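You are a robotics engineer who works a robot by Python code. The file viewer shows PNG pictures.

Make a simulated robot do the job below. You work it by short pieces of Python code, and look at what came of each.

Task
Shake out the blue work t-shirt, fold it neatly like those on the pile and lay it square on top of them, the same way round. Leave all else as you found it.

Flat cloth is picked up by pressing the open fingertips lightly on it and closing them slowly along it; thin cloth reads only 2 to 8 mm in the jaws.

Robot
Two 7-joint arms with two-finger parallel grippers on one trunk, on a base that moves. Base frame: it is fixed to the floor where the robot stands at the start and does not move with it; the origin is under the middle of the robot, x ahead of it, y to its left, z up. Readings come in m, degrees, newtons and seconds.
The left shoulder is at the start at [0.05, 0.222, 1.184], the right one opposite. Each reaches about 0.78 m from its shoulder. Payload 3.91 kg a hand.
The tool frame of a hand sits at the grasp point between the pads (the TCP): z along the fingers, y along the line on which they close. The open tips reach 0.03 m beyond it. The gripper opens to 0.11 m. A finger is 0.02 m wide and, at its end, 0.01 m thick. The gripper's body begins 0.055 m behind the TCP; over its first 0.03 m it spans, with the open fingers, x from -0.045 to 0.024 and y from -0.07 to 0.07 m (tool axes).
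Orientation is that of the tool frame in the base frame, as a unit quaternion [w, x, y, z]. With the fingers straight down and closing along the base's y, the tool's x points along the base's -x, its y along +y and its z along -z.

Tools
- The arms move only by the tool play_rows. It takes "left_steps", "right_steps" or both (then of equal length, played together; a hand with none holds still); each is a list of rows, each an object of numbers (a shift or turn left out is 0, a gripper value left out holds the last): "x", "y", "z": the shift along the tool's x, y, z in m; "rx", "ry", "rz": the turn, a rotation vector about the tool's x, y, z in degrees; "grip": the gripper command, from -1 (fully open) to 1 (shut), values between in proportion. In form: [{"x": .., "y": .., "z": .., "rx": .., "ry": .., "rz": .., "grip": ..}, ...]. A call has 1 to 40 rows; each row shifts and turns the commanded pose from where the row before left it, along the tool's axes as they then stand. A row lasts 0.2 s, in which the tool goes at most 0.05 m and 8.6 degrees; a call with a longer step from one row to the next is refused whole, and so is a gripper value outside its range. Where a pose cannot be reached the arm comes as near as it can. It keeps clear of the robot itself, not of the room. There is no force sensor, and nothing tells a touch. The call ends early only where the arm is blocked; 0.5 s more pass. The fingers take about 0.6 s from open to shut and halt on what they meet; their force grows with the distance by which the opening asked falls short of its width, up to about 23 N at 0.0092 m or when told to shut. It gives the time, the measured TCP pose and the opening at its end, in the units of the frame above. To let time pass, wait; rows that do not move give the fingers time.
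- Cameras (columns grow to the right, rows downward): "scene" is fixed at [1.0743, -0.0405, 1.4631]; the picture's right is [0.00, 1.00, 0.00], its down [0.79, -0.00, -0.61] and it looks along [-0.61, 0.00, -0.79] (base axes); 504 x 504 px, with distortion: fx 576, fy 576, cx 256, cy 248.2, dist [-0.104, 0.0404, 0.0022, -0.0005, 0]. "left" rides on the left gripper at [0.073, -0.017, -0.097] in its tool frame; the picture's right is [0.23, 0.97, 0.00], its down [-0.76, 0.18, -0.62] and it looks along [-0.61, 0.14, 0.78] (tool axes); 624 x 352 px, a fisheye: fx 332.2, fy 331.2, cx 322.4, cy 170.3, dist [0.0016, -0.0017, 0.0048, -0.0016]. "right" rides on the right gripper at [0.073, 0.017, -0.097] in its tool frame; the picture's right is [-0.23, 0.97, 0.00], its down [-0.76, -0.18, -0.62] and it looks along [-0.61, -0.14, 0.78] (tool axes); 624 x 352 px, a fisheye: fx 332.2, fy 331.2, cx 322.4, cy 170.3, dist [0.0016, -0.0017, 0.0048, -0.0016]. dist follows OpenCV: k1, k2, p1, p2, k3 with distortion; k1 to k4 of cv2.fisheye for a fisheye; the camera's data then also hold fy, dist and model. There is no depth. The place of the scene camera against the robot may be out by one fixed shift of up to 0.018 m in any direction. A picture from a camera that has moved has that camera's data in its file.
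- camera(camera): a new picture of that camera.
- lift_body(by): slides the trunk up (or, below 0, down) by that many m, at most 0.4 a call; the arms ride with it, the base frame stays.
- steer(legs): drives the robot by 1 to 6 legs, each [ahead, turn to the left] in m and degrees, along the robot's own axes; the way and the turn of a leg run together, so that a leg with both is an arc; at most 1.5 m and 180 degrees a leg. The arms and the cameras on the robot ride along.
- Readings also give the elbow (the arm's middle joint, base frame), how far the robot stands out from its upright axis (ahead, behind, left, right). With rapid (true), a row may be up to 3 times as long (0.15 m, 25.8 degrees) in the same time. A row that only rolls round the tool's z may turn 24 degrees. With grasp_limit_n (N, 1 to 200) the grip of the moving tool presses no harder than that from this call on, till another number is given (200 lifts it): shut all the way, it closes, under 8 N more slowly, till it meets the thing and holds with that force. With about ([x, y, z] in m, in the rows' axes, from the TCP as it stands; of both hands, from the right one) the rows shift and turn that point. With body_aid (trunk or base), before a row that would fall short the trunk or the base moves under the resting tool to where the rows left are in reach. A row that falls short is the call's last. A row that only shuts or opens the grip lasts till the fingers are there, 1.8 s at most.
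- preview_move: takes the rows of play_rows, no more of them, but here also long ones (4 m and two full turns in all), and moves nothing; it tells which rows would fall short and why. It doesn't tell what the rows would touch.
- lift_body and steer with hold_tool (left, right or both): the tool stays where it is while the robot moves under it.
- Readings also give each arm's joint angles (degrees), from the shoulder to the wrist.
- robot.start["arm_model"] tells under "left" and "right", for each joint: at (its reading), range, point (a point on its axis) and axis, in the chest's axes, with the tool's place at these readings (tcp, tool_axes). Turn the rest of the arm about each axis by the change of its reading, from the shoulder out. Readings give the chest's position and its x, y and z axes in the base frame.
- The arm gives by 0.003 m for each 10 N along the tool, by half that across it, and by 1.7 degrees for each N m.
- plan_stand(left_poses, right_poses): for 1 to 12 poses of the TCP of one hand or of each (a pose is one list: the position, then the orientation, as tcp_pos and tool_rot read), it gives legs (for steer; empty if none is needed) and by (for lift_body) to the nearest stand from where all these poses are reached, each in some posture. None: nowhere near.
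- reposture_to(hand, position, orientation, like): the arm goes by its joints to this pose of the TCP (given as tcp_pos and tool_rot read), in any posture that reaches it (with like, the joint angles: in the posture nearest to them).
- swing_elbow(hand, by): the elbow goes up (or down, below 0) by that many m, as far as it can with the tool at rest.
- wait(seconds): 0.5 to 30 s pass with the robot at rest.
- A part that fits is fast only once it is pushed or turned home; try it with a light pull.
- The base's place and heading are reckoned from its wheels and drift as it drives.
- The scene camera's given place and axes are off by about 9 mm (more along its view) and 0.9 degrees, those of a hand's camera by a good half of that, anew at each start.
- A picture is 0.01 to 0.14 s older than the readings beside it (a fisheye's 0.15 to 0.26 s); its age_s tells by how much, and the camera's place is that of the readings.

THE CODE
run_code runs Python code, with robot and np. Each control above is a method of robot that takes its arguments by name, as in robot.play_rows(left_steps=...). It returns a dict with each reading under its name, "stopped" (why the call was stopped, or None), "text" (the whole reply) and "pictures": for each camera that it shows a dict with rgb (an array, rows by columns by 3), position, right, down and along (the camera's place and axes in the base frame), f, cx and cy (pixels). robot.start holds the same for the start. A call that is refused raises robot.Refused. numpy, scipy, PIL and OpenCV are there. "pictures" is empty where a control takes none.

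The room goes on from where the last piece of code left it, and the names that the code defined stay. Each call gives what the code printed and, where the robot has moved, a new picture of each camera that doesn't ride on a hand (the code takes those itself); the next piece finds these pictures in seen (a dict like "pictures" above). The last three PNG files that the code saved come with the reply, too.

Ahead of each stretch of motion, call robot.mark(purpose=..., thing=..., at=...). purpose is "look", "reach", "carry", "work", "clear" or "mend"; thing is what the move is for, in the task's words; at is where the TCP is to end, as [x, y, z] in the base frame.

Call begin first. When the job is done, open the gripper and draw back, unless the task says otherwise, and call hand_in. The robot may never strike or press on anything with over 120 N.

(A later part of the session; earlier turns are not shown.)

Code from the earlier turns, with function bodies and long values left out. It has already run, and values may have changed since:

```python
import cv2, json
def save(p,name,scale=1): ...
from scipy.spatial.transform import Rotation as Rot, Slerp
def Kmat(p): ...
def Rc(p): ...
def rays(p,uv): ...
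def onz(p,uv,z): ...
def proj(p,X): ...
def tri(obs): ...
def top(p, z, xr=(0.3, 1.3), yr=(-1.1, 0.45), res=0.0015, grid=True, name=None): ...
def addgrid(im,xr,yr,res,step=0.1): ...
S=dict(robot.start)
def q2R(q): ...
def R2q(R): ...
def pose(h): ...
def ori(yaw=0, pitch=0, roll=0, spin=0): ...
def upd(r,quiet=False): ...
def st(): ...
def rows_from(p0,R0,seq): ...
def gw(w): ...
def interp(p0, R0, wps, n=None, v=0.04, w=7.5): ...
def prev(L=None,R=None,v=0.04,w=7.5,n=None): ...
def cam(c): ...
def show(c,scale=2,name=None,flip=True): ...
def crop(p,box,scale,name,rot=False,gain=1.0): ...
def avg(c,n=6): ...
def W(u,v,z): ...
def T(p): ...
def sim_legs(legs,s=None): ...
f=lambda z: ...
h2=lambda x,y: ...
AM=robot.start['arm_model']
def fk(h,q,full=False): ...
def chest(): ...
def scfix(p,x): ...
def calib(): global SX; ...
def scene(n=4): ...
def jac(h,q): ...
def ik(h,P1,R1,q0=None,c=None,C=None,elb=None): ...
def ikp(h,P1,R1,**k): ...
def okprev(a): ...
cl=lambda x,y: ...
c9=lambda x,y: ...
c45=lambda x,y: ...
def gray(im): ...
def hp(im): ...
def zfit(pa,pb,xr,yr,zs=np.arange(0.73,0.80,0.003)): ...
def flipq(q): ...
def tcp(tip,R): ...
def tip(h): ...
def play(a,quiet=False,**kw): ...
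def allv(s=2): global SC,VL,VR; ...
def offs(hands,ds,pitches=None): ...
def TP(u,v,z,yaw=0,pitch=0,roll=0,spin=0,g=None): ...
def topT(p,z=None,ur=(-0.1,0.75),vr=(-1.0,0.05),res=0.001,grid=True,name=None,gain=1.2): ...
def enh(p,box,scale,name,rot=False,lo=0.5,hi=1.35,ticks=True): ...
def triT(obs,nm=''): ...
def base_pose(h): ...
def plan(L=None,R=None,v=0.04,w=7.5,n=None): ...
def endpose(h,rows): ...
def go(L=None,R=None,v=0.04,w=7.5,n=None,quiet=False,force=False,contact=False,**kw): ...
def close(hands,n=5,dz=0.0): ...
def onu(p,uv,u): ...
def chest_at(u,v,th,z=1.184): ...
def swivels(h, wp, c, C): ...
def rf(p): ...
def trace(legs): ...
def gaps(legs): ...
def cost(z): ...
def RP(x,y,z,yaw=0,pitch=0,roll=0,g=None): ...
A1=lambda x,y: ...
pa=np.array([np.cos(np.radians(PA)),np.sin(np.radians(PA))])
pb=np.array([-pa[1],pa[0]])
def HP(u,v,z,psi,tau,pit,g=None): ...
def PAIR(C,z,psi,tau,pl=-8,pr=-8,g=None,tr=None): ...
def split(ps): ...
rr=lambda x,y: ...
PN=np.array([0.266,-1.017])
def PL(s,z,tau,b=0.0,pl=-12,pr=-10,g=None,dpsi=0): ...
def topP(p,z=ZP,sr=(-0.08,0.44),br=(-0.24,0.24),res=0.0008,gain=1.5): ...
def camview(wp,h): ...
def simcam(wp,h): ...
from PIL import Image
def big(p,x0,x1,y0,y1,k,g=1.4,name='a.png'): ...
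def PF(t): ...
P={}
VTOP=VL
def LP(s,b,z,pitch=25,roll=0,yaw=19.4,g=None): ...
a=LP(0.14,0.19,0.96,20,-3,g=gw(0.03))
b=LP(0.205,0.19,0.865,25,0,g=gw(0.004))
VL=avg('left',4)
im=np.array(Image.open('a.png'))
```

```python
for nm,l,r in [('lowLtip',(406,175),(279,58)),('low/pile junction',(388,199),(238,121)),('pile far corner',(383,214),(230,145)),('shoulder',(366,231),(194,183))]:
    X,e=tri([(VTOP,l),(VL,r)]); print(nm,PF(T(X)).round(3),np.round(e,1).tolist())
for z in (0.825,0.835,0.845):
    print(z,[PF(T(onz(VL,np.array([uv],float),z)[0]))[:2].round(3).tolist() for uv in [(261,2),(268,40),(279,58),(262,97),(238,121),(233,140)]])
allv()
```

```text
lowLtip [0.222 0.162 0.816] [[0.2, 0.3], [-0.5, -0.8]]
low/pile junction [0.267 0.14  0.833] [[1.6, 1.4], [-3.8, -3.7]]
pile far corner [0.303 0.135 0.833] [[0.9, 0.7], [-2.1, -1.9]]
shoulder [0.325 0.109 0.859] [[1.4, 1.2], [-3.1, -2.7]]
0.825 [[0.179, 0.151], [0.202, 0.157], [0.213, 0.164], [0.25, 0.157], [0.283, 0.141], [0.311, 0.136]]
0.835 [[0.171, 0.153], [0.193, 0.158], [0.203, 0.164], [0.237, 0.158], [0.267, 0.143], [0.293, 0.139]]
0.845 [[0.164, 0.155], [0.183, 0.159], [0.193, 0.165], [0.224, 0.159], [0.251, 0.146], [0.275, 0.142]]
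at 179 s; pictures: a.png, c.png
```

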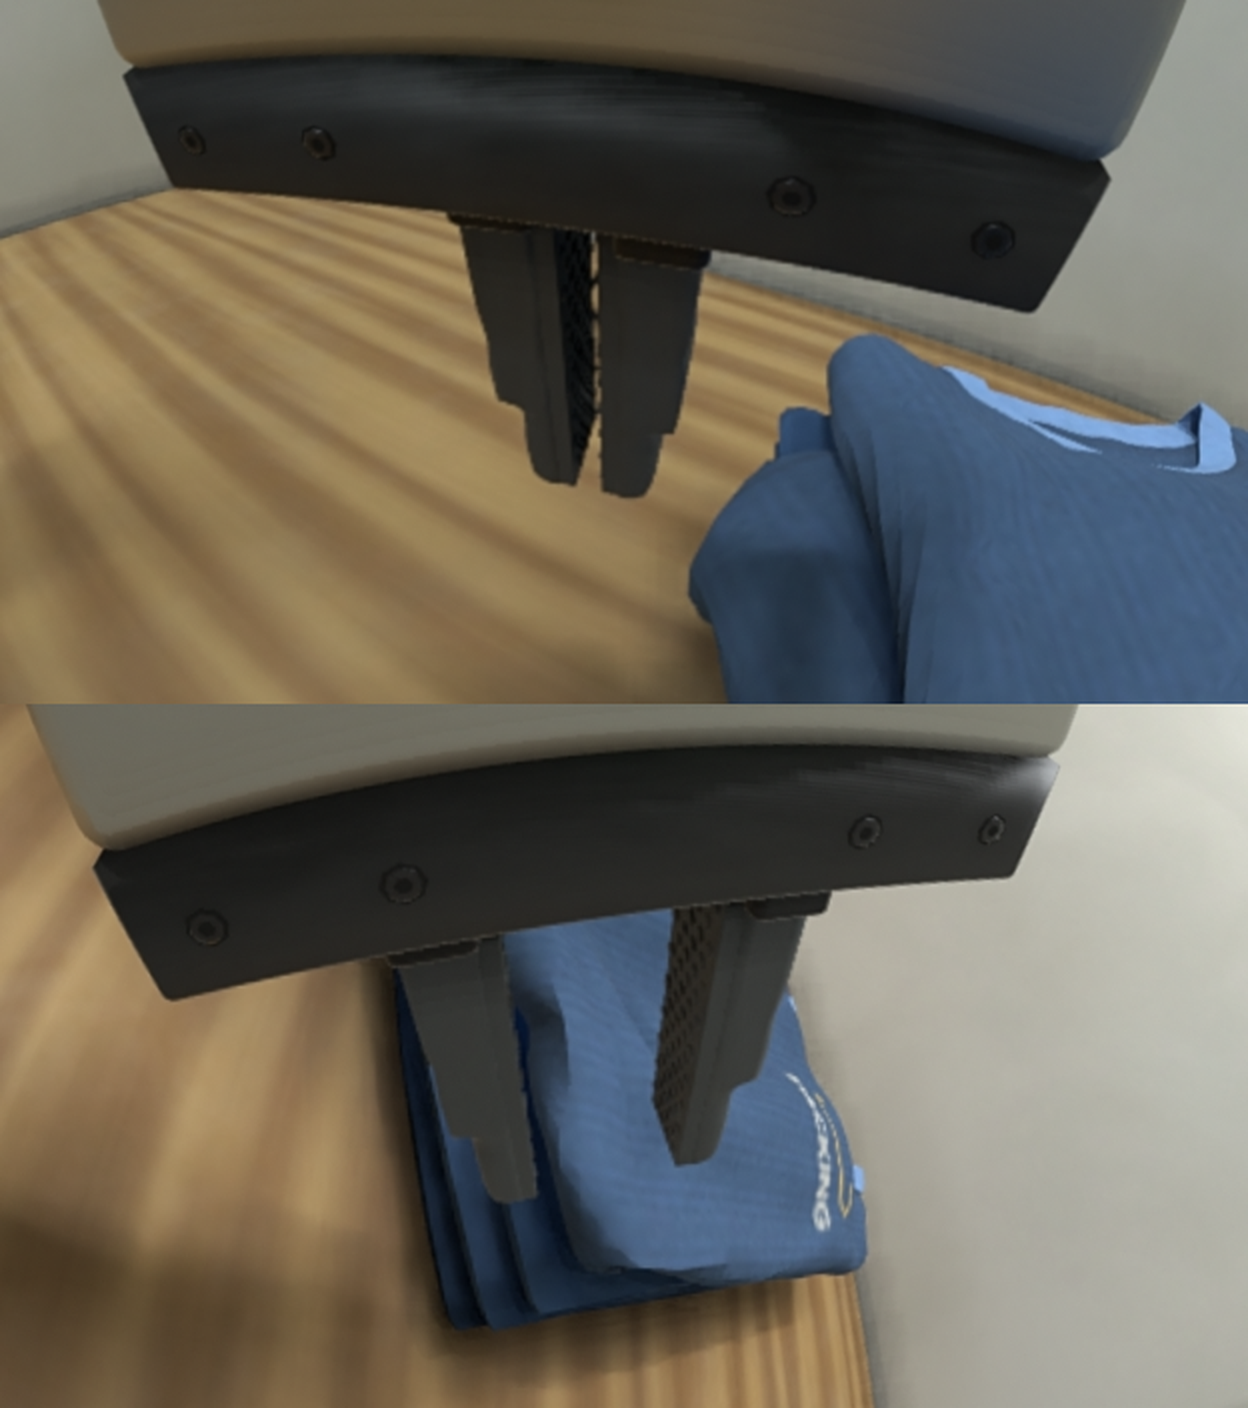

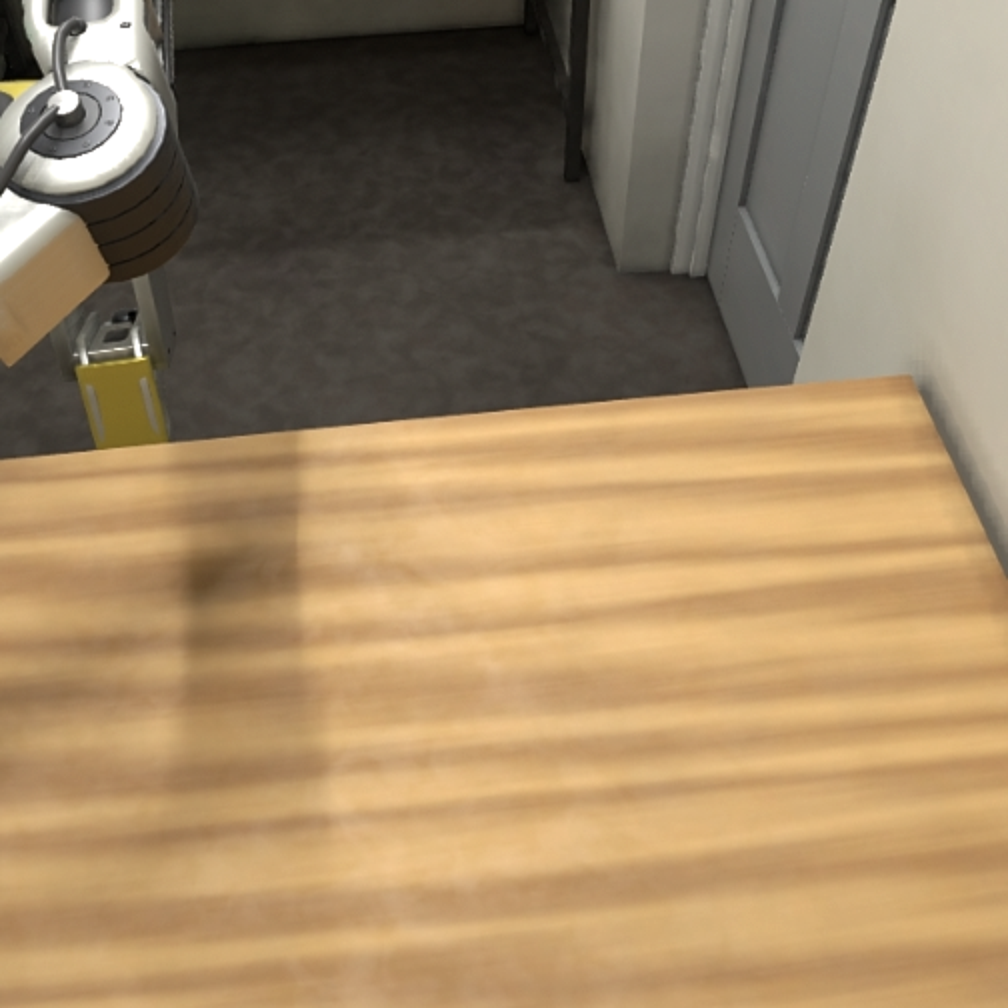

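```python
def SP(s,b,z,g=None,roll=-60,pitch=5,yaw=24): return LP(s,b,z,pitch,roll,yaw,g)
w1=SP(0.208,0.185,0.853,gw(0.04)); w2=SP(0.212,0.150,0.831,gw(0.04)); w3=SP(0.212,0.144,0.846,1); w4=SP(0.212,0.118,0.847,1)
prev([w1,w2,w3,w4],None,v=0.02,w=8)
for w in (w1,w2,w4): ikp('left',w[0],w[1])
def bodylow(w):
    P_,R_,_=w; M=R_.as_matrix()
    pts=[P_+M@np.array([x,y,z]) for x in(-.045,.024) for y in(-.07,.07) for z in(-.055,-.085)]+[P_+M@np.array([.1,y,-.1]) for y in (-.045,.015)]
    return [PF(T(p)).round(3).tolist() for p in sorted(pts,key=lambda p:p[2])[:3]]
print(bodylow(w2))
```

```text
14 rows: every row is in reach
left [ 0.891 -0.398  0.868] err 0.0mm 0.0deg [49, 24, -60, 66, 102, -39, 24] elbow [ 0.53 -0.17  1.01] v -0.47
left [ 0.91  -0.427  0.846] err 0.0mm 0.0deg [50, 16, -60, 55, 103, -38, 18] elbow [ 0.55 -0.2   1.  ] v -0.51
left [ 0.925 -0.456  0.862] err 0.0mm 0.0deg [52, 11, -58, 52, 98, -39, 22] elbow [ 0.56 -0.23  1.01] v -0.54
[[0.181, 0.256, 0.811], [0.25, 0.262, 0.817], [0.178, 0.282, 0.826]]
at 179 s; pictures: scene
```

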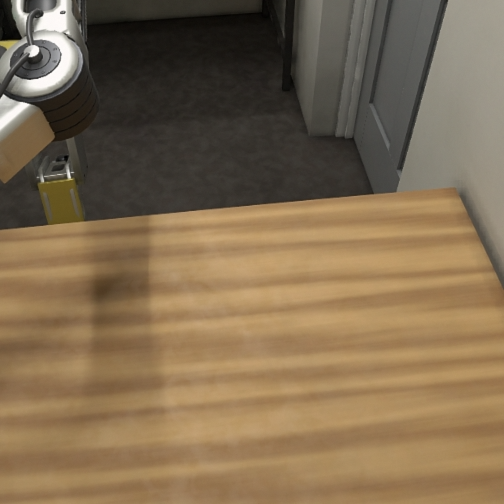

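```python
VPRE=VL
w0=SP(0.208,0.192,0.85,gw(0.045),roll=-40,pitch=12,yaw=22); w1=SP(0.212,0.176,0.832,gw(0.045))
robot.mark(purpose='reach',thing='blue work t-shirt',at=w1[0].tolist())
go([w0,w1],None,v=0.02,w=8)
VL=avg('left',4)
big(VL,160,480,0,250,4,name='a.png')
im=np.array(Image.open('a.png')); Image.fromarray(np.rot90(im,1)).save('b.png')
```

```text
left tip [ 0.4067 -0.7815  0.8312] err [-0.7 -1.1 -0.8] rot [-0.1 -0.2 -0.2] w 0.0443 elb [ 0.07 -0.49  1.  ] q [49, 21, -62, 60, 106, -37, 19]
at 181 s; pictures: scene, a.png, b.png
```

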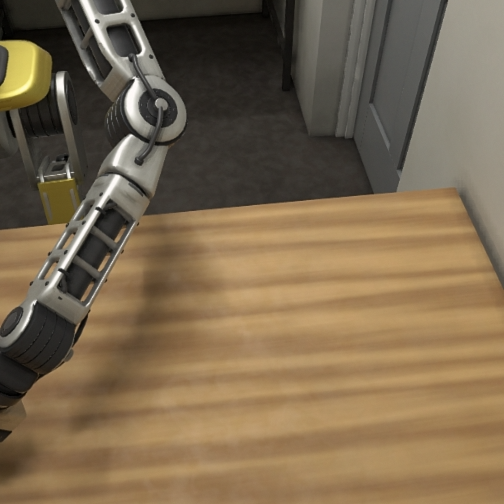

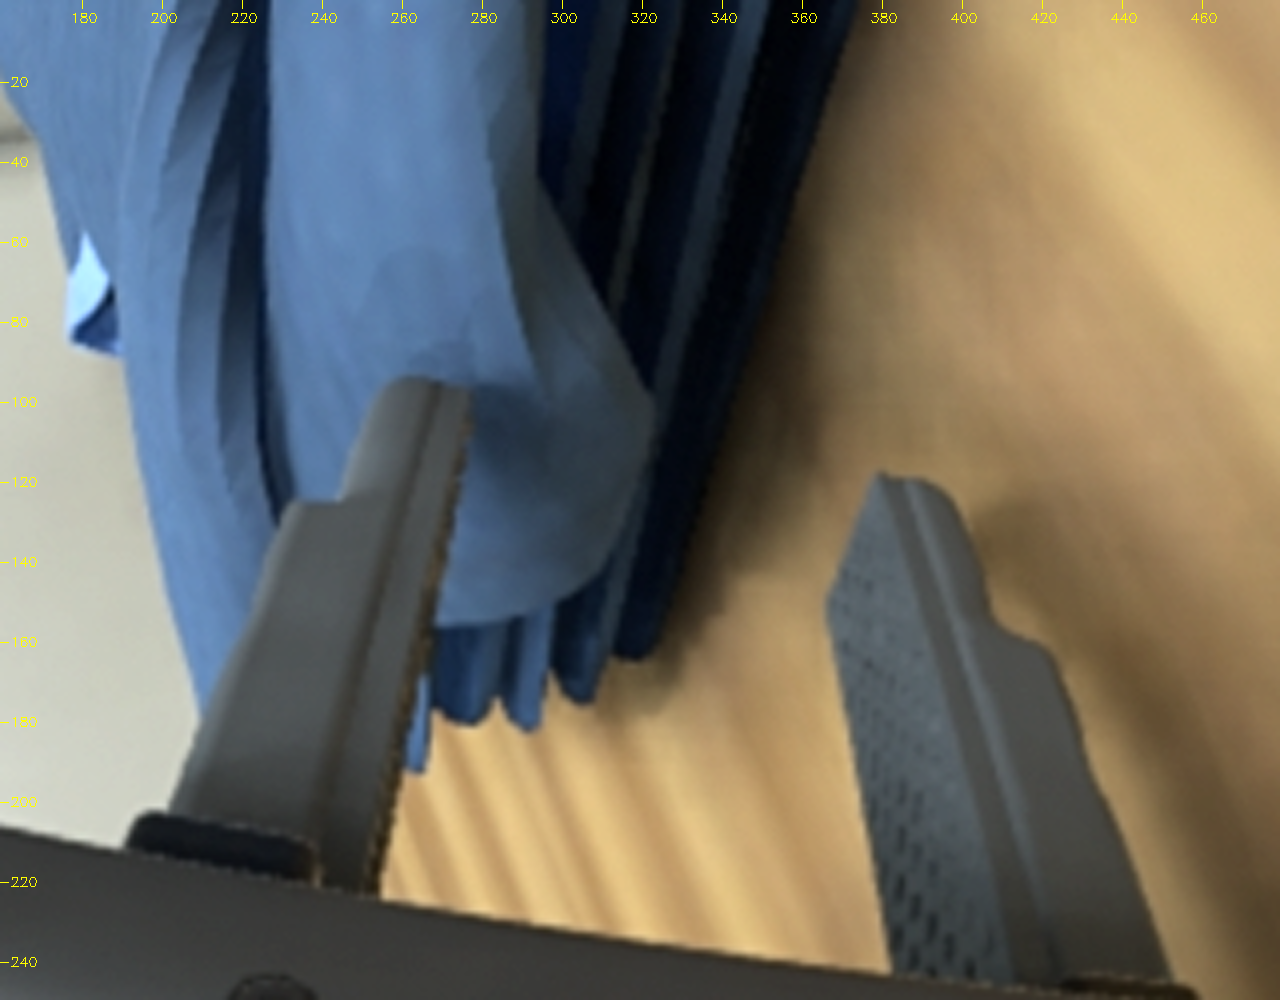

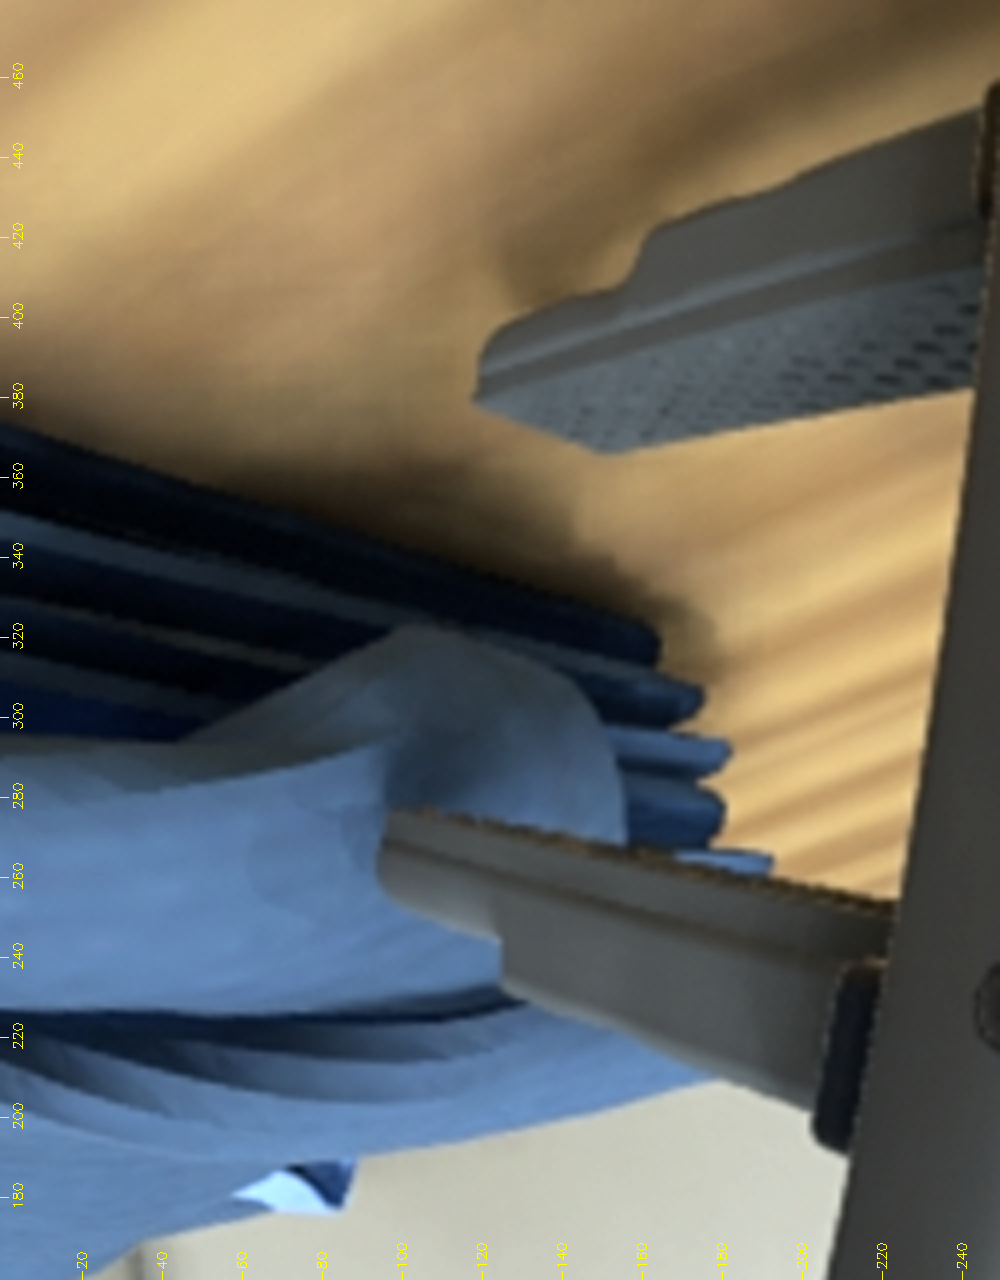

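```python
X,e=tri([(VPRE,(279,56)),(VL,(322,102))]); print('tip',PF(T(X)).round(3),np.round(e,1).tolist())
X,e=tri([(VPRE,(279,56)),(VL,(322,102)),(VTOP,(406,175))]); print('tip3',PF(T(X)).round(3),np.round(e,1).tolist())
X,e=tri([(VPRE,(268,41)),(VL,(294,95))]); print('ridge end',PF(T(X)).round(3),np.round(e,1).tolist())
def ons(p,uv,s):
    d=rays(p,np.array([uv],float))[0]; o=np.array(p['position']); a=PF(T(o)); b_=PF(T(o+d)); t=(s-a[0])/(b_[0]-a[0]); return (a+t*(b_-a)).round(3)
def onb(p,uv,b):
    d=rays(p,np.array([uv],float))[0]; o=np.array(p['position']); a=PF(T(o)); b_=PF(T(o+d)); t=(b-a[1])/(b_[1]-a[1]); return (a+t*(b_-a)).round(3)
print('cam',PF(T(np.array(VL['position']))).round(3))
for nm,uv,b in [('ridge',(283,40),.153),('low edge',(295,40),.148),('crease',(227,60),.12),('top edge',(205,80),.121),('top sil',(190,60),.105),('pile top edge',(305,30),.135),('pile bottom',(365,20),.135)]: print(nm,onb(VL,uv,b))
im=np.array(Image.open('a.png'))
for s,b,z in [(0.212,b,z) for b in(.12,.135,.15,.165) for z in (.817,.832,.847,.862)]:
    uv=proj(VL,np.array([W(*(PN+s*pa+b*pb),z)]))[0]; c=(int((uv[0]-160+.5)*4),int((uv[1]+.5)*4))
    cv2.circle(im,c,3,(255,0,0),-1); cv2.putText(im,'%d/%d'%(b*1000,z*1000),(c[0]-25,c[1]-6),0,0.38,(255,255,0),1)
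Image.fromarray(im).save('a.png')
```

```text
tip [0.208 0.164 0.827] [[0.4, -2.5], [-2.1, 2.0]]
tip3 [0.211 0.162 0.826] [[-3.1, -0.8], [-2.7, 4.8], [0.8, -1.4]]
ridge end [0.2   0.158 0.835] [[-0.4, 10.9], [7.5, -9.2]]
cam [0.122 0.269 0.903]
ridge [0.179 0.153 0.845]
low edge [0.182 0.148 0.837]
crease [0.204 0.12  0.859]
top edge [0.214 0.121 0.871]
top sil [0.209 0.105 0.876]
pile top edge [0.183 0.135 0.825]
pile bottom [0.177 0.135 0.791]
at 181 s; pictures: a.png
```

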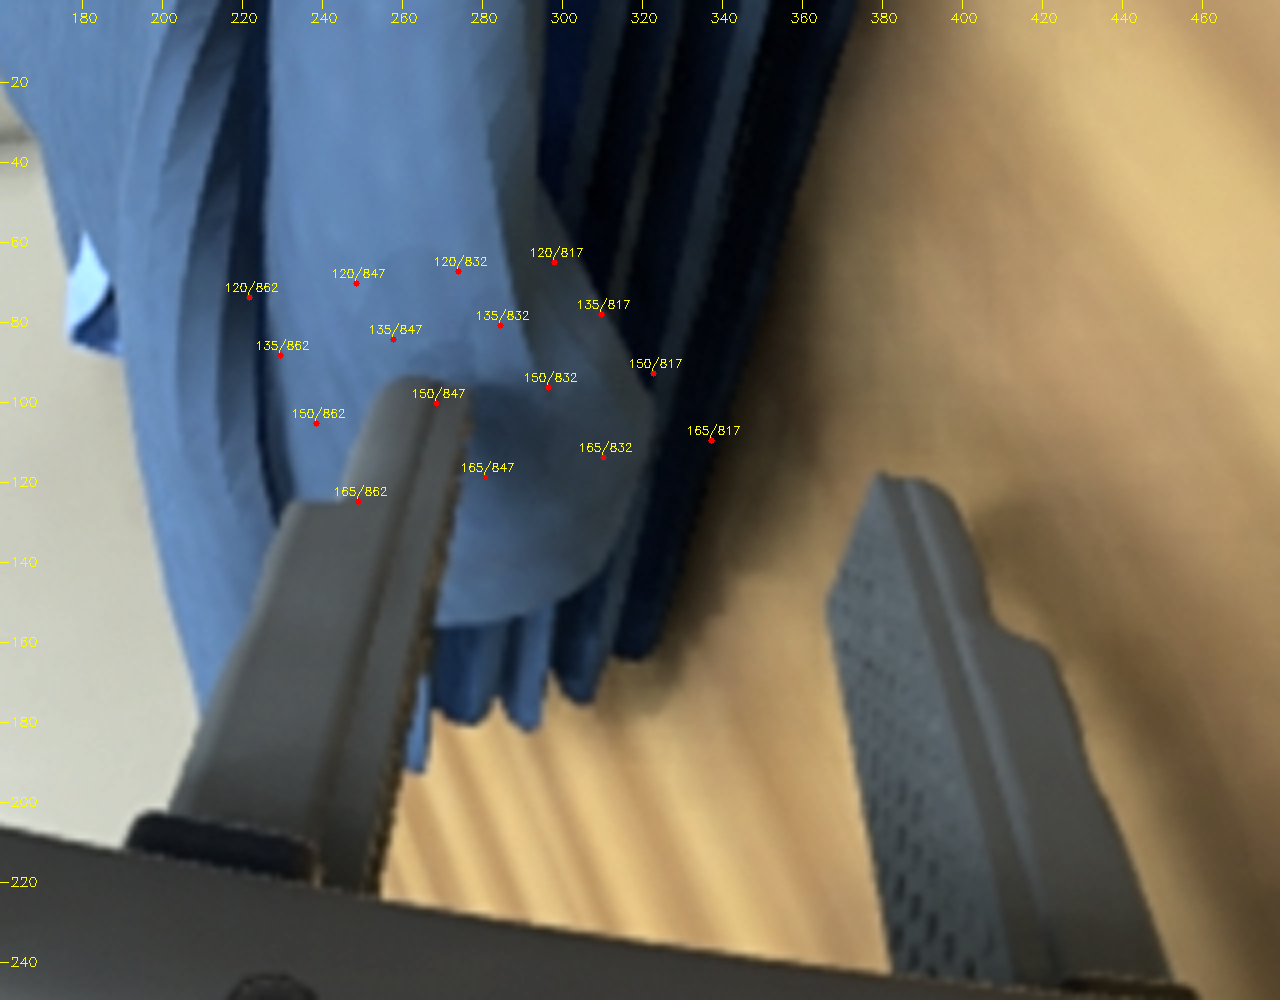

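```python
w2=SP(0.21,0.143,0.8365,gw(0.045))
robot.mark(purpose='reach',thing='blue work t-shirt',at=w2[0].tolist())
go([SP(0.211,0.158,0.836,gw(0.045)),w2,SP(0.21,0.142,0.839,1)],None,n=[1,2,5])
st()
VL=avg('left',3)
big(VL,160,480,0,250,4,name='a.png')
```

```text
left tip [ 0.4171 -0.8133  0.8407] err [ 0.2 -0.   1.7] rot [ 0.4 -0.2 -0. ] w 0.0042 elb [ 0.08 -0.51  1.01] q [51, 16, -63, 56, 104, -36, 21]
t 184.0 stopped None
  left [ 0.9123 -0.4352  0.8555] z [ 0.49 -0.72 -0.49] y [-0.19  0.46 -0.87] w 0.0042 elb [ 0.55 -0.2   1.01] q [51, 16, -63, 56, 104, -36, 21]
  right [ 0.7774 -0.7898  0.9127] z [ 0.76  0.06 -0.64] y [-0.6  -0.3  -0.74] w 0.0303 elb [ 0.38 -0.87  0.91] q [-18, 22, 13, 135, 17, -69, -92]
  base [0.3306, -0.5377, 11.1] chest [0.3311, -0.5389, 1.1838] out [0.614, 0.293, 0.362, 0.422]
at 184 s; pictures: scene, a.png
```

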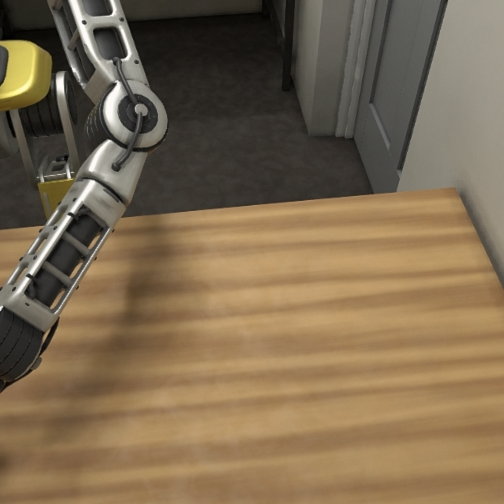

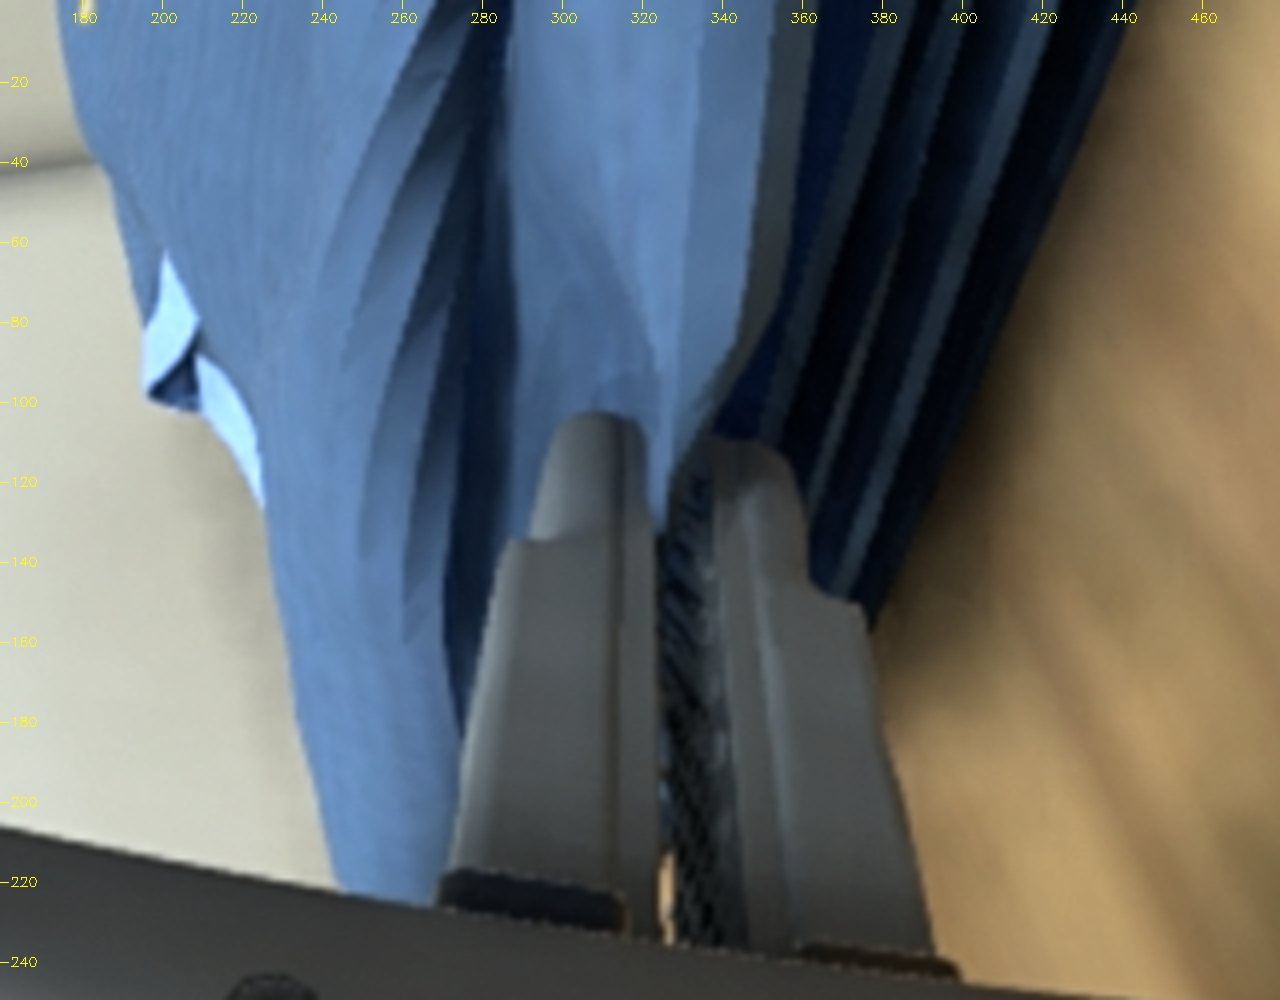

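```python
w4=SP(0.212,0.113,0.847,1,roll=-64)
robot.mark(purpose='work',thing='blue work t-shirt',at=w4[0].tolist())
go([SP(0.21,0.138,0.847,1,roll=-62),w4],None,n=[2,5])
VL=avg('left',3); VR=avg('right',3)
big(VL,140,480,0,250,3.6,name='a.png'); big(VR,160,440,10,260,3.5,name='b.png')
```

```text
left tip [ 0.4279 -0.8379  0.8461] err [-0.8  2.  -0.9] rot [-0.2  0.   0.1] w 0.004 elb [ 0.09 -0.54  1.01] q [51, 10, -58, 49, 107, -38, 13]
at 186 s; pictures: scene, a.png, b.png
```

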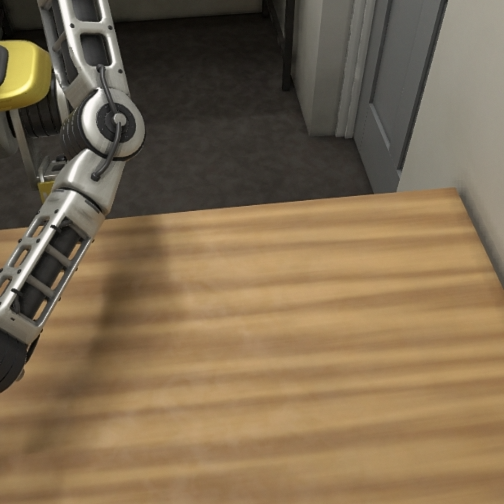

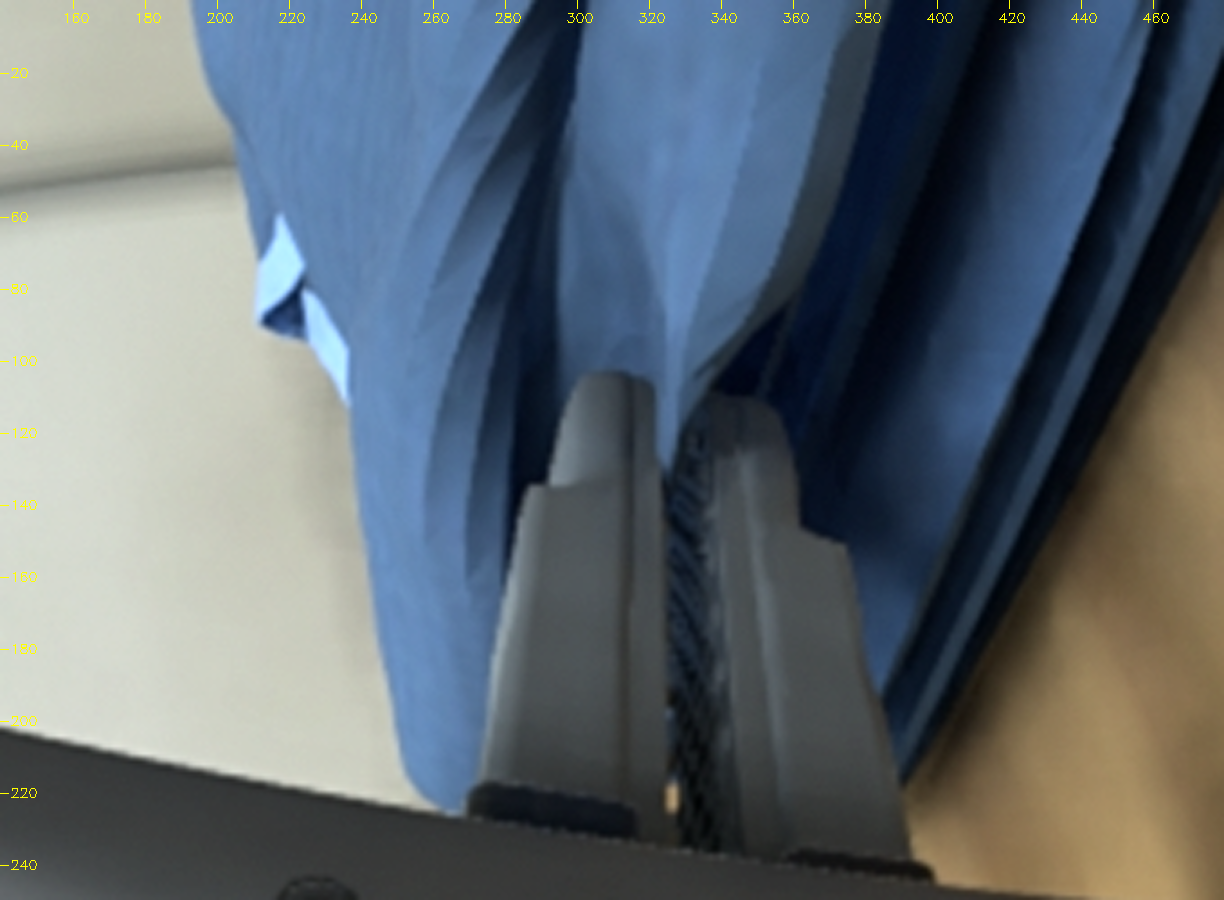

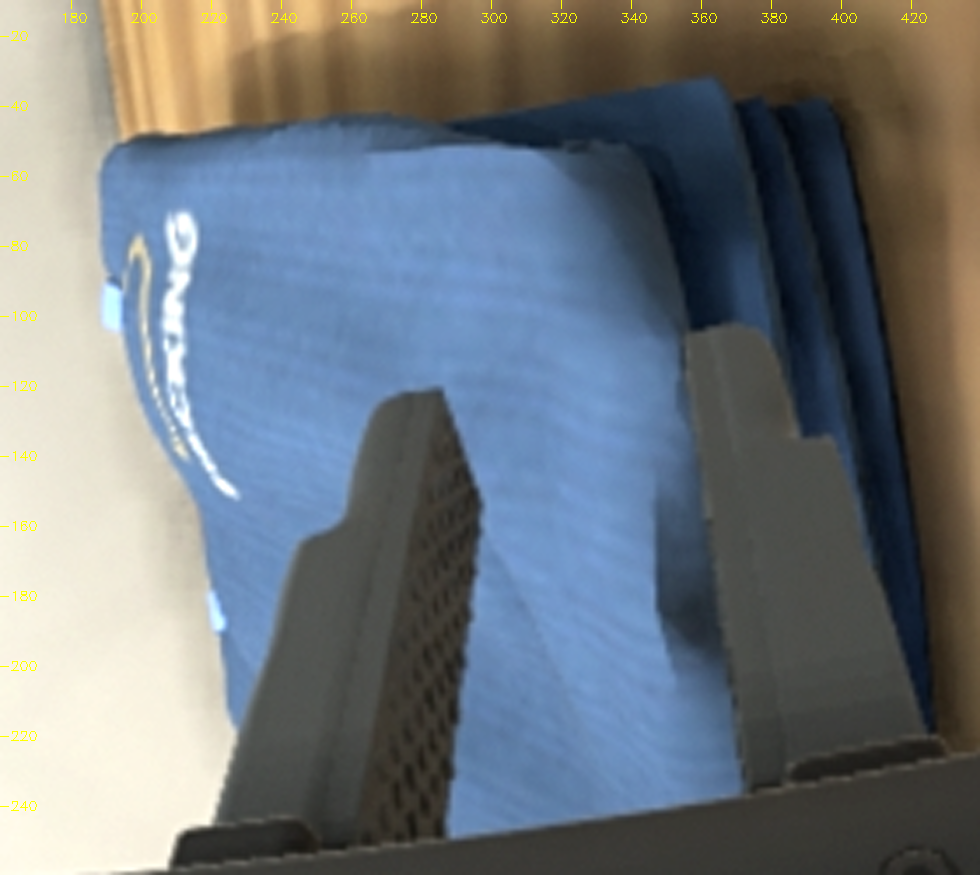

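```python
def onzP(p,uv,z): return PF(T(onz(p,np.array([uv],float),z)[0])).round(3)
for nm,a,b,z in [('top pile corner',(355,47),(363,32),.83),('G',(212,88),(212,70),.866),('P',(230,167),(227,151),.872),('collarR',(192,114),(190,97),.852),('collarL',(228,203),(221,184),.845),('near corner',(330,68),(337,51),.855)]:
    print(nm,onzP(VR,a,z),onzP(VR,b,z))
print('2nd',onzP(VR,(377,38),.815),'1st',onzP(VR,(396,39),.798))
big(VL,260,520,0,240,4.5,g=2.4,name='a.png')
im=np.array(Image.open('a.png'))
for b,z,col in [(.135,.815,(255,0,0)),(.135,.799,(255,128,0)),(.11,.832,(0,255,0))]:
    uv=proj(VL,np.array([W(*(PN+s*pa+b*pb),z) for s in np.arange(.1,.31,.01)]))
    cv2.polylines(im,[np.c_[(uv[:,0]-260+.5)*4.5,(uv[:,1]+.5)*4.5].astype(np.int32)],False,col,1)
Image.fromarray(im).save('a.png')
big(VR,280,440,15,135,7,g=2.2,name='b.png')
```

```text
top pile corner [-0.014 -0.126  0.83 ] [-0.024 -0.134  0.83 ]
G [ 0.164 -0.119  0.866] [ 0.149 -0.136  0.866]
P [ 0.167 -0.032  0.872] [ 0.159 -0.051  0.872]
collarR [ 0.333 -0.085  0.852] [ 0.315 -0.111  0.852]
collarL [0.326 0.069 0.845] [0.327 0.035 0.845]
near corner [-0.016 -0.117  0.855] [-0.025 -0.126  0.855]
2nd [-0.02  -0.129  0.815] 1st [-0.022 -0.126  0.798]
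at 186 s; pictures: a.png, b.png
```

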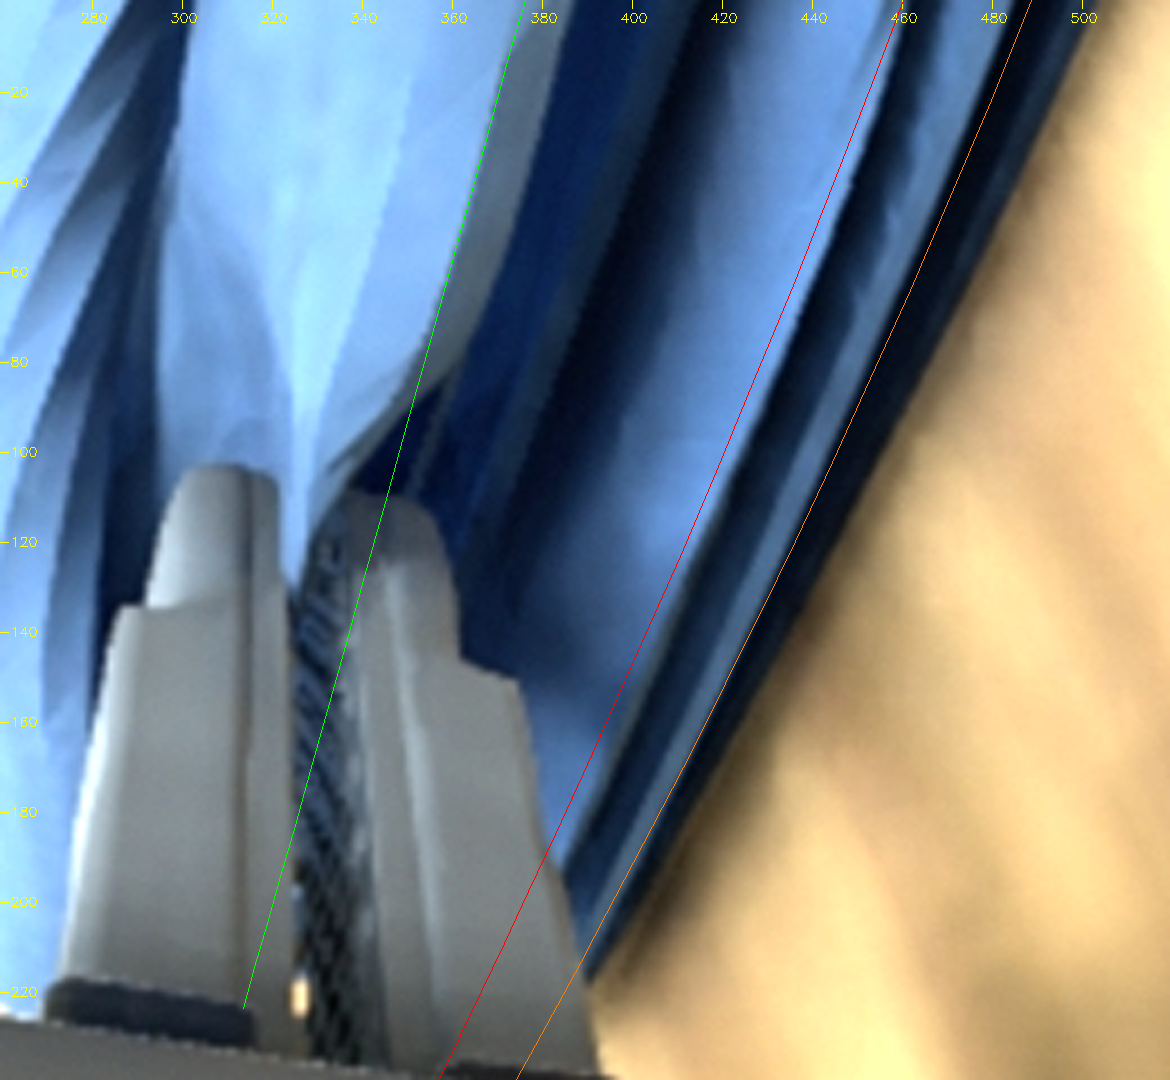

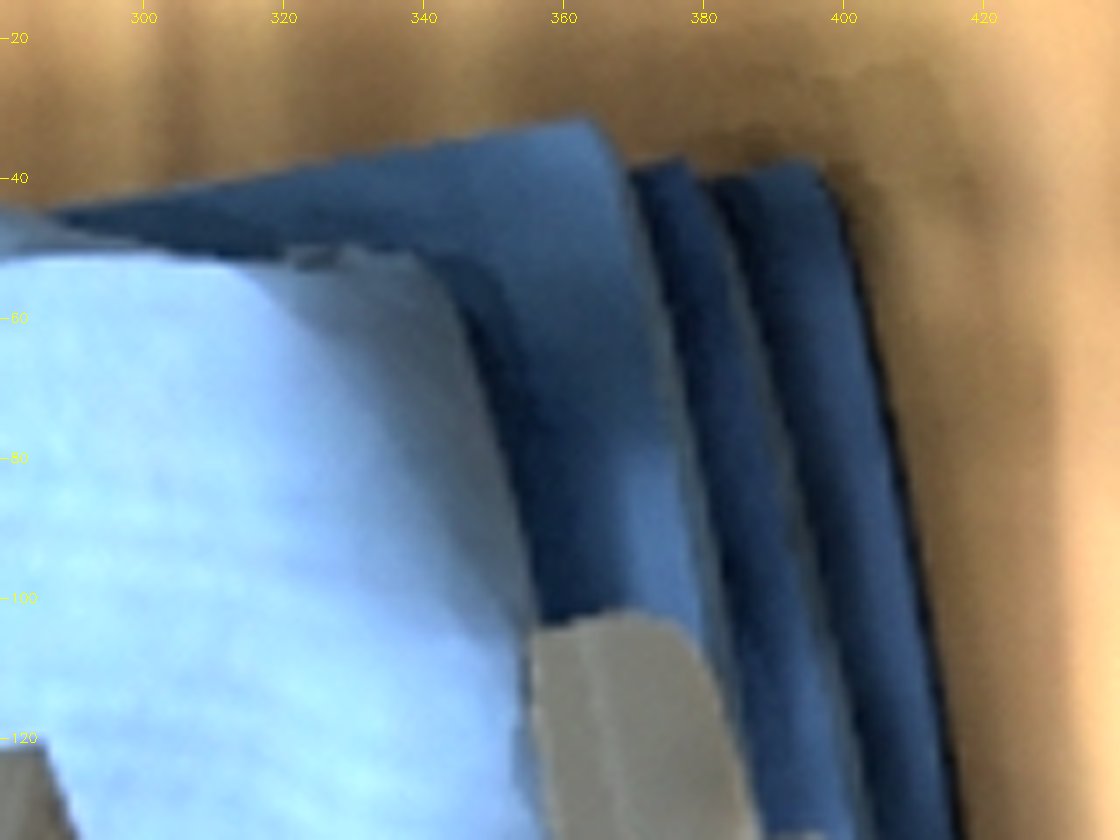

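```python
def RPp(s,b,z,pitch=32,roll=0,yaw=3,g=None): return TP(*(PN+s*pa+b*pb),z,yaw,pitch,roll,g=g)
for pitch,roll,yaw in [(32,0,3),(40,0,0),(40,-5,-5),(30,-8,0)]:
    r2=RPp(0.21,-0.197,0.89,pitch,roll,yaw); r3=RPp(0.21,-0.197,0.822,pitch,roll,yaw); r4=RPp(0.21,-0.145,0.822,pitch,roll,yaw)
    print(pitch,roll,yaw,T(r3[0]).round(3)); prev(None,[r2,r3,r4],v=0.04,w=8)
    ikp('right',r3[0],r3[1])
print(AM['right']['range'])
print(S["right joints allow a turn about the tool's z of"])
```

```text
32 0 3 [ 0.514 -1.134  0.847]
17 rows: every row is in reach
right [ 1.064 -0.762  0.847] err 0.0mm 0.0deg [54, 15, -1, 35, 16, -58, -13] elbow [ 0.68 -0.77  1.03] v -1.10
40 0 0 [ 0.51  -1.133  0.845]
17 rows: every row is in reach
right [ 1.06  -0.762  0.845] err 0.0mm 0.0deg [45, 15, 0, 48, 15, -54, -8] elbow [ 0.65 -0.78  0.99] v -1.10
40 -5 -5 [ 0.511 -1.129  0.845]
18 rows: every row is in reach
right [ 1.06  -0.758  0.845] err 0.0mm 0.0deg [45, 13, -4, 49, 3, -54, 8] elbow [ 0.65 -0.77  0.99] v -1.09
30 -8 0 [ 0.515 -1.129  0.848]
17 rows: every row is in reach
right [ 1.064 -0.757  0.848] err 0.0mm 0.0deg [55, 13, -7, 34, 5, -59, 2] elbow [ 0.68 -0.76  1.03] v -1.08
[[-66.0, 170.0], [-23.0, 147.0], [-147.0, 147.0], [2.0, 144.0], [-164.0, 164.0], [-115.0, 115.0], [-172.0, 172.0]]
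[50.0, -150.0]
at 186 s; pictures: scene
```

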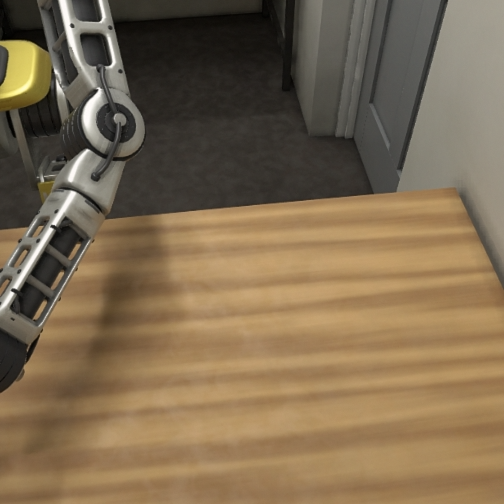

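```python
def lowpts(w,h):
    P_,R_,_=w; M=R_.as_matrix(); sg=-1 if h=='left' else 1
    pts={'body%d%d'%(i,j):P_+M@np.array([x,y,-.055]) for i,x in enumerate((-.045,.024)) for j,y in enumerate((-.07,.07))}
    pts['cam']=P_+M@np.array([.073,.017*sg,-.097])
    return {k:PF(T(p)).round(3).tolist()+[round(T(p)[1],3)] for k,p in pts.items()}
for pitch,roll,yaw in [(22,0,8),(25,0,10),(25,4,10)]:
    r2=RPp(0.205,-0.197,0.89,pitch,roll,yaw); r3=RPp(0.205,-0.197,0.823,pitch,roll,yaw); r4=RPp(0.205,-0.145,0.823,pitch,roll,yaw)
    print(pitch,roll,yaw); prev(None,[r2,r3,r4],v=0.04,w=8)
    ikp('right',r3[0],r3[1]); print(lowpts(r3,'right')); print(lowpts(r4,'right'))
```

```text
22 0 8
17 rows: right hand would fall short: row 15 (row 15: the arm is stretched; short by 0.03 m and 0.0 degrees; another posture of the arm reaches the last pose; with body_aid the robot looks for a place from which the rows are in reach)
right [ 1.064 -0.765  0.851] err 4.3mm 1.3deg [70, 14, 5, 8, 9, -57, -22] elbow [ 0.71 -0.77  1.1 ] v -1.09
{'body00': [0.201, -0.268, 0.919, np.float64(-1.203)], 'body01': [0.229, -0.13, 0.919, np.float64(-1.064)], 'body10': [0.138, -0.255, 0.893, np.float64(-1.212)], 'body11': [0.166, -0.118, 0.893, np.float64(-1.073)], 'cam': [0.095, -0.158, 0.913, np.float64(-1.134)]}
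{'body00': [0.201, -0.216, 0.919, np.float64(-1.154)], 'body01': [0.229, -0.078, 0.919, np.float64(-1.015)], 'body10': [0.138, -0.203, 0.893, np.float64(-1.163)], 'body11': [0.166, -0.066, 0.893, np.float64(-1.024)], 'cam': [0.095, -0.106, 0.913, np.float64(-1.085)]}
25 0 10
17 rows: every row is in reach
right [ 1.063 -0.766  0.85 ] err 0.3mm 0.1deg [69, 14, 5, 8, 11, -55, -26] elbow [ 0.71 -0.77  1.1 ] v -1.09
{'body00': [0.198, -0.267, 0.919, np.float64(-1.203)], 'body01': [0.221, -0.129, 0.919, np.float64(-1.065)], 'body10': [0.137, -0.257, 0.89, np.float64(-1.214)], 'body11': [0.16, -0.119, 0.89, np.float64(-1.076)], 'cam': [0.09, -0.161, 0.907, np.float64(-1.139)]}
{'body00': [0.198, -0.215, 0.919, np.float64(-1.154)], 'body01': [0.221, -0.077, 0.919, np.float64(-1.016)], 'body10': [0.137, -0.205, 0.89, np.float64(-1.165)], 'body11': [0.16, -0.067, 0.89, np.float64(-1.027)], 'cam': [0.09, -0.109, 0.907, np.float64(-1.09)]}
25 4 10
17 rows: right hand would fall short: row 15 (row 15: joint 4 at its end (1 is at the shoulder); short by 0.023 m and 0.0 degrees; another posture of the arm reaches the last pose; with body_aid the robot looks for a place from which the rows are in reach)
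right [ 1.063 -0.768  0.85 ] err 3.6mm 1.1deg [69, 16, 2, 8, 19, -56, -30] elbow [ 0.71 -0.78  1.1 ] v -1.10
{'body00': [0.2, -0.273, 0.914, np.float64(-1.208)], 'body01': [0.218, -0.134, 0.923, np.float64(-1.071)], 'body10': [0.138, -0.263, 0.885, np.float64(-1.219)], 'body11': [0.157, -0.124, 0.894, np.float64(-1.082)], 'cam': [0.088, -0.169, 0.908, np.float64(-1.148)]}
{'body00': [0.2, -0.221, 0.914, np.float64(-1.159)], 'body01': [0.218, -0.082, 0.923, np.float64(-1.022)], 'body10': [0.138, -0.211, 0.885, np.float64(-1.17)], 'body11': [0.157, -0.072, 0.894, np.float64(-1.033)], 'cam': [0.088, -0.117, 0.908, np.float64(-1.099)]}
at 186 s; pictures: scene
```

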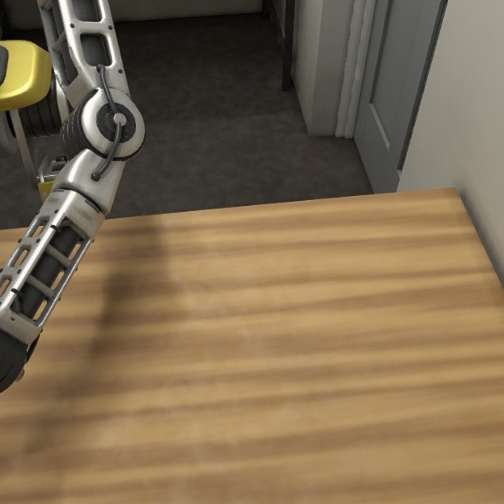

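```python
from scipy.spatial.transform import Slerp
r2=RPp(0.20,-0.198,0.895,28,0,9,g=gw(0.003))
p0,R0=pose('right')
def mid(f,dz=0):
    R_=Slerp([0,1],Rot.concatenate([R0,r2[1]]))(f); t0=tip('right'); t1=r2[0]+0.03*r2[1].as_matrix()[:,2]
    return (tcp(t0+(t1-t0)*f+[0,0,dz],R_),R_,gw(0.015))
m1=mid(0.2,0.03); m2=mid(0.5,0.04)
for w in (m1,m2,mid(.75,.025),r2): print(lowpts(w,'right')); ikp('right',w[0],w[1])
wl=SP(0.212,0.114,0.855,1,roll=-64)
prev([wl,wl],[m1,m2],v=0.04,w=8)
prev(None,[m1,m2,r2,RPp(0.20,-0.198,0.824,28,0,9),RPp(0.20,-0.145,0.824,28,0,9)],v=0.04,w=8)
```

```text
{'body00': [0.008, -0.074, 1.034, np.float64(-1.085)], 'body01': [-0.079, -0.028, 0.935, np.float64(-1.07)], 'body10': [-0.023, -0.136, 1.033, np.float64(-1.153)], 'body11': [-0.11, -0.089, 0.933, np.float64(-1.138)], 'cam': [-0.126, -0.138, 0.999, np.float64(-1.189)]}
right [ 0.833 -0.784  0.945] err 0.0mm 0.0deg [0, 37, 2, 127, 21, -81, -60] elbow [ 0.48 -0.92  0.95] v -1.22
{'body00': [0.089, -0.15, 1.052, np.float64(-1.129)], 'body01': [0.032, -0.045, 0.978, np.float64(-1.049)], 'body10': [0.038, -0.192, 1.031, np.float64(-1.185)], 'body11': [-0.018, -0.087, 0.957, np.float64(-1.105)], 'cam': [-0.056, -0.145, 1.004, np.float64(-1.173)]}
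right [ 0.917 -0.777  0.958] err 0.0mm 0.0deg [25, 35, -8, 105, 26, -88, -37] elbow [ 0.57 -0.89  0.97] v -1.20
{'body00': [0.143, -0.212, 1.032, np.float64(-1.17)], 'body01': [0.125, -0.079, 0.992, np.float64(-1.05)], 'body10': [0.084, -0.229, 1.001, np.float64(-1.205)], 'body11': [0.066, -0.096, 0.961, np.float64(-1.086)], 'cam': [0.01, -0.151, 0.991, np.float64(-1.156)]}
right [ 0.987 -0.772  0.945] err 0.0mm 0.0deg [41, 31, -15, 80, 30, -83, -20] elbow [ 0.63 -0.86  1.  ] v -1.18
{'body00': [0.187, -0.267, 0.991, np.float64(-1.206)], 'body01': [0.212, -0.129, 0.991, np.float64(-1.068)], 'body10': [0.127, -0.256, 0.959, np.float64(-1.216)], 'body11': [0.153, -0.118, 0.959, np.float64(-1.078)], 'cam': [0.081, -0.159, 0.973, np.float64(-1.14)]}
right [ 1.057 -0.769  0.921] err 0.0mm 0.0deg [58, 19, -5, 43, 22, -75, -16] elbow [ 0.69 -0.79  1.05] v -1.12
7 rows: every row is in reach
18 rows: every row is in reach
at 186 s; pictures: scene
```

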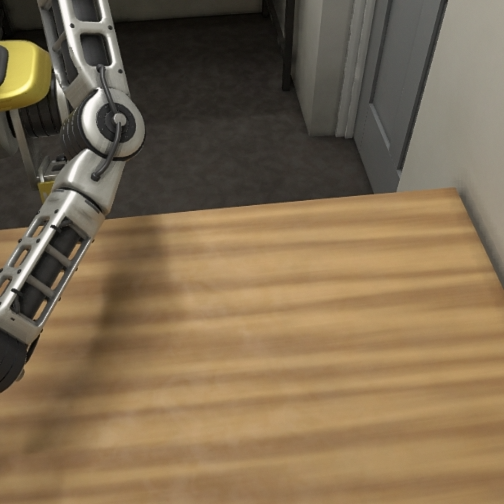

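```python
robot.mark(purpose='mend',thing='pile',at=r2[0].tolist())
r=robot.swing_elbow(hand='right',by=-0.018); upd(r); print(T(np.array(S['right_elbow'])).round(3),S['stands out'],S['right_joint angles'])
go([wl,wl],[m1,m2],v=0.04,w=8); print(S['stands out'])
```

```text
t 186.6 stopped None
  left [ 0.926  -0.4576  0.8592] z [ 0.5  -0.75 -0.44] y [-0.16  0.42 -0.89] w 0.004 elb [ 0.56 -0.23  1.01] q [51, 10, -58, 49, 107, -38, 13]
  right [ 0.7774 -0.7895  0.9125] z [ 0.76  0.06 -0.64] y [-0.6  -0.3  -0.74] w 0.0303 elb [ 0.38 -0.83  0.9 ] q [-15, 12, 17, 135, 16, -72, -102]
  base [0.3306, -0.5377, 11.1] chest [0.3313, -0.5385, 1.1833] out [0.622, 0.293, 0.334, 0.422]
[-0.175 -1.111  0.901] [0.622, 0.293, 0.334, 0.422] [-15.3, 12.4, 17.1, 134.7, 16.4, -71.9, -101.9]
left tip [ 0.428  -0.8407  0.8519] err [ 0.1 -1.7 -3.1] rot [-0.1  0.1  0.1] w 0.004 elb [ 0.09 -0.54  1.01] q [51, 11, -59, 50, 106, -37, 15]
right tip [ 0.3856 -1.1311  0.9357] err [0.7 0.5 1.4] rot [-0.2 -0.1  0.3] w 0.0154 elb [ 0.03 -1.05  0.93] q [28, 3, 17, 105, 0, -95, -68]
[0.622, 0.293, 0.336, 0.403]
at 189 s; pictures: scene
```

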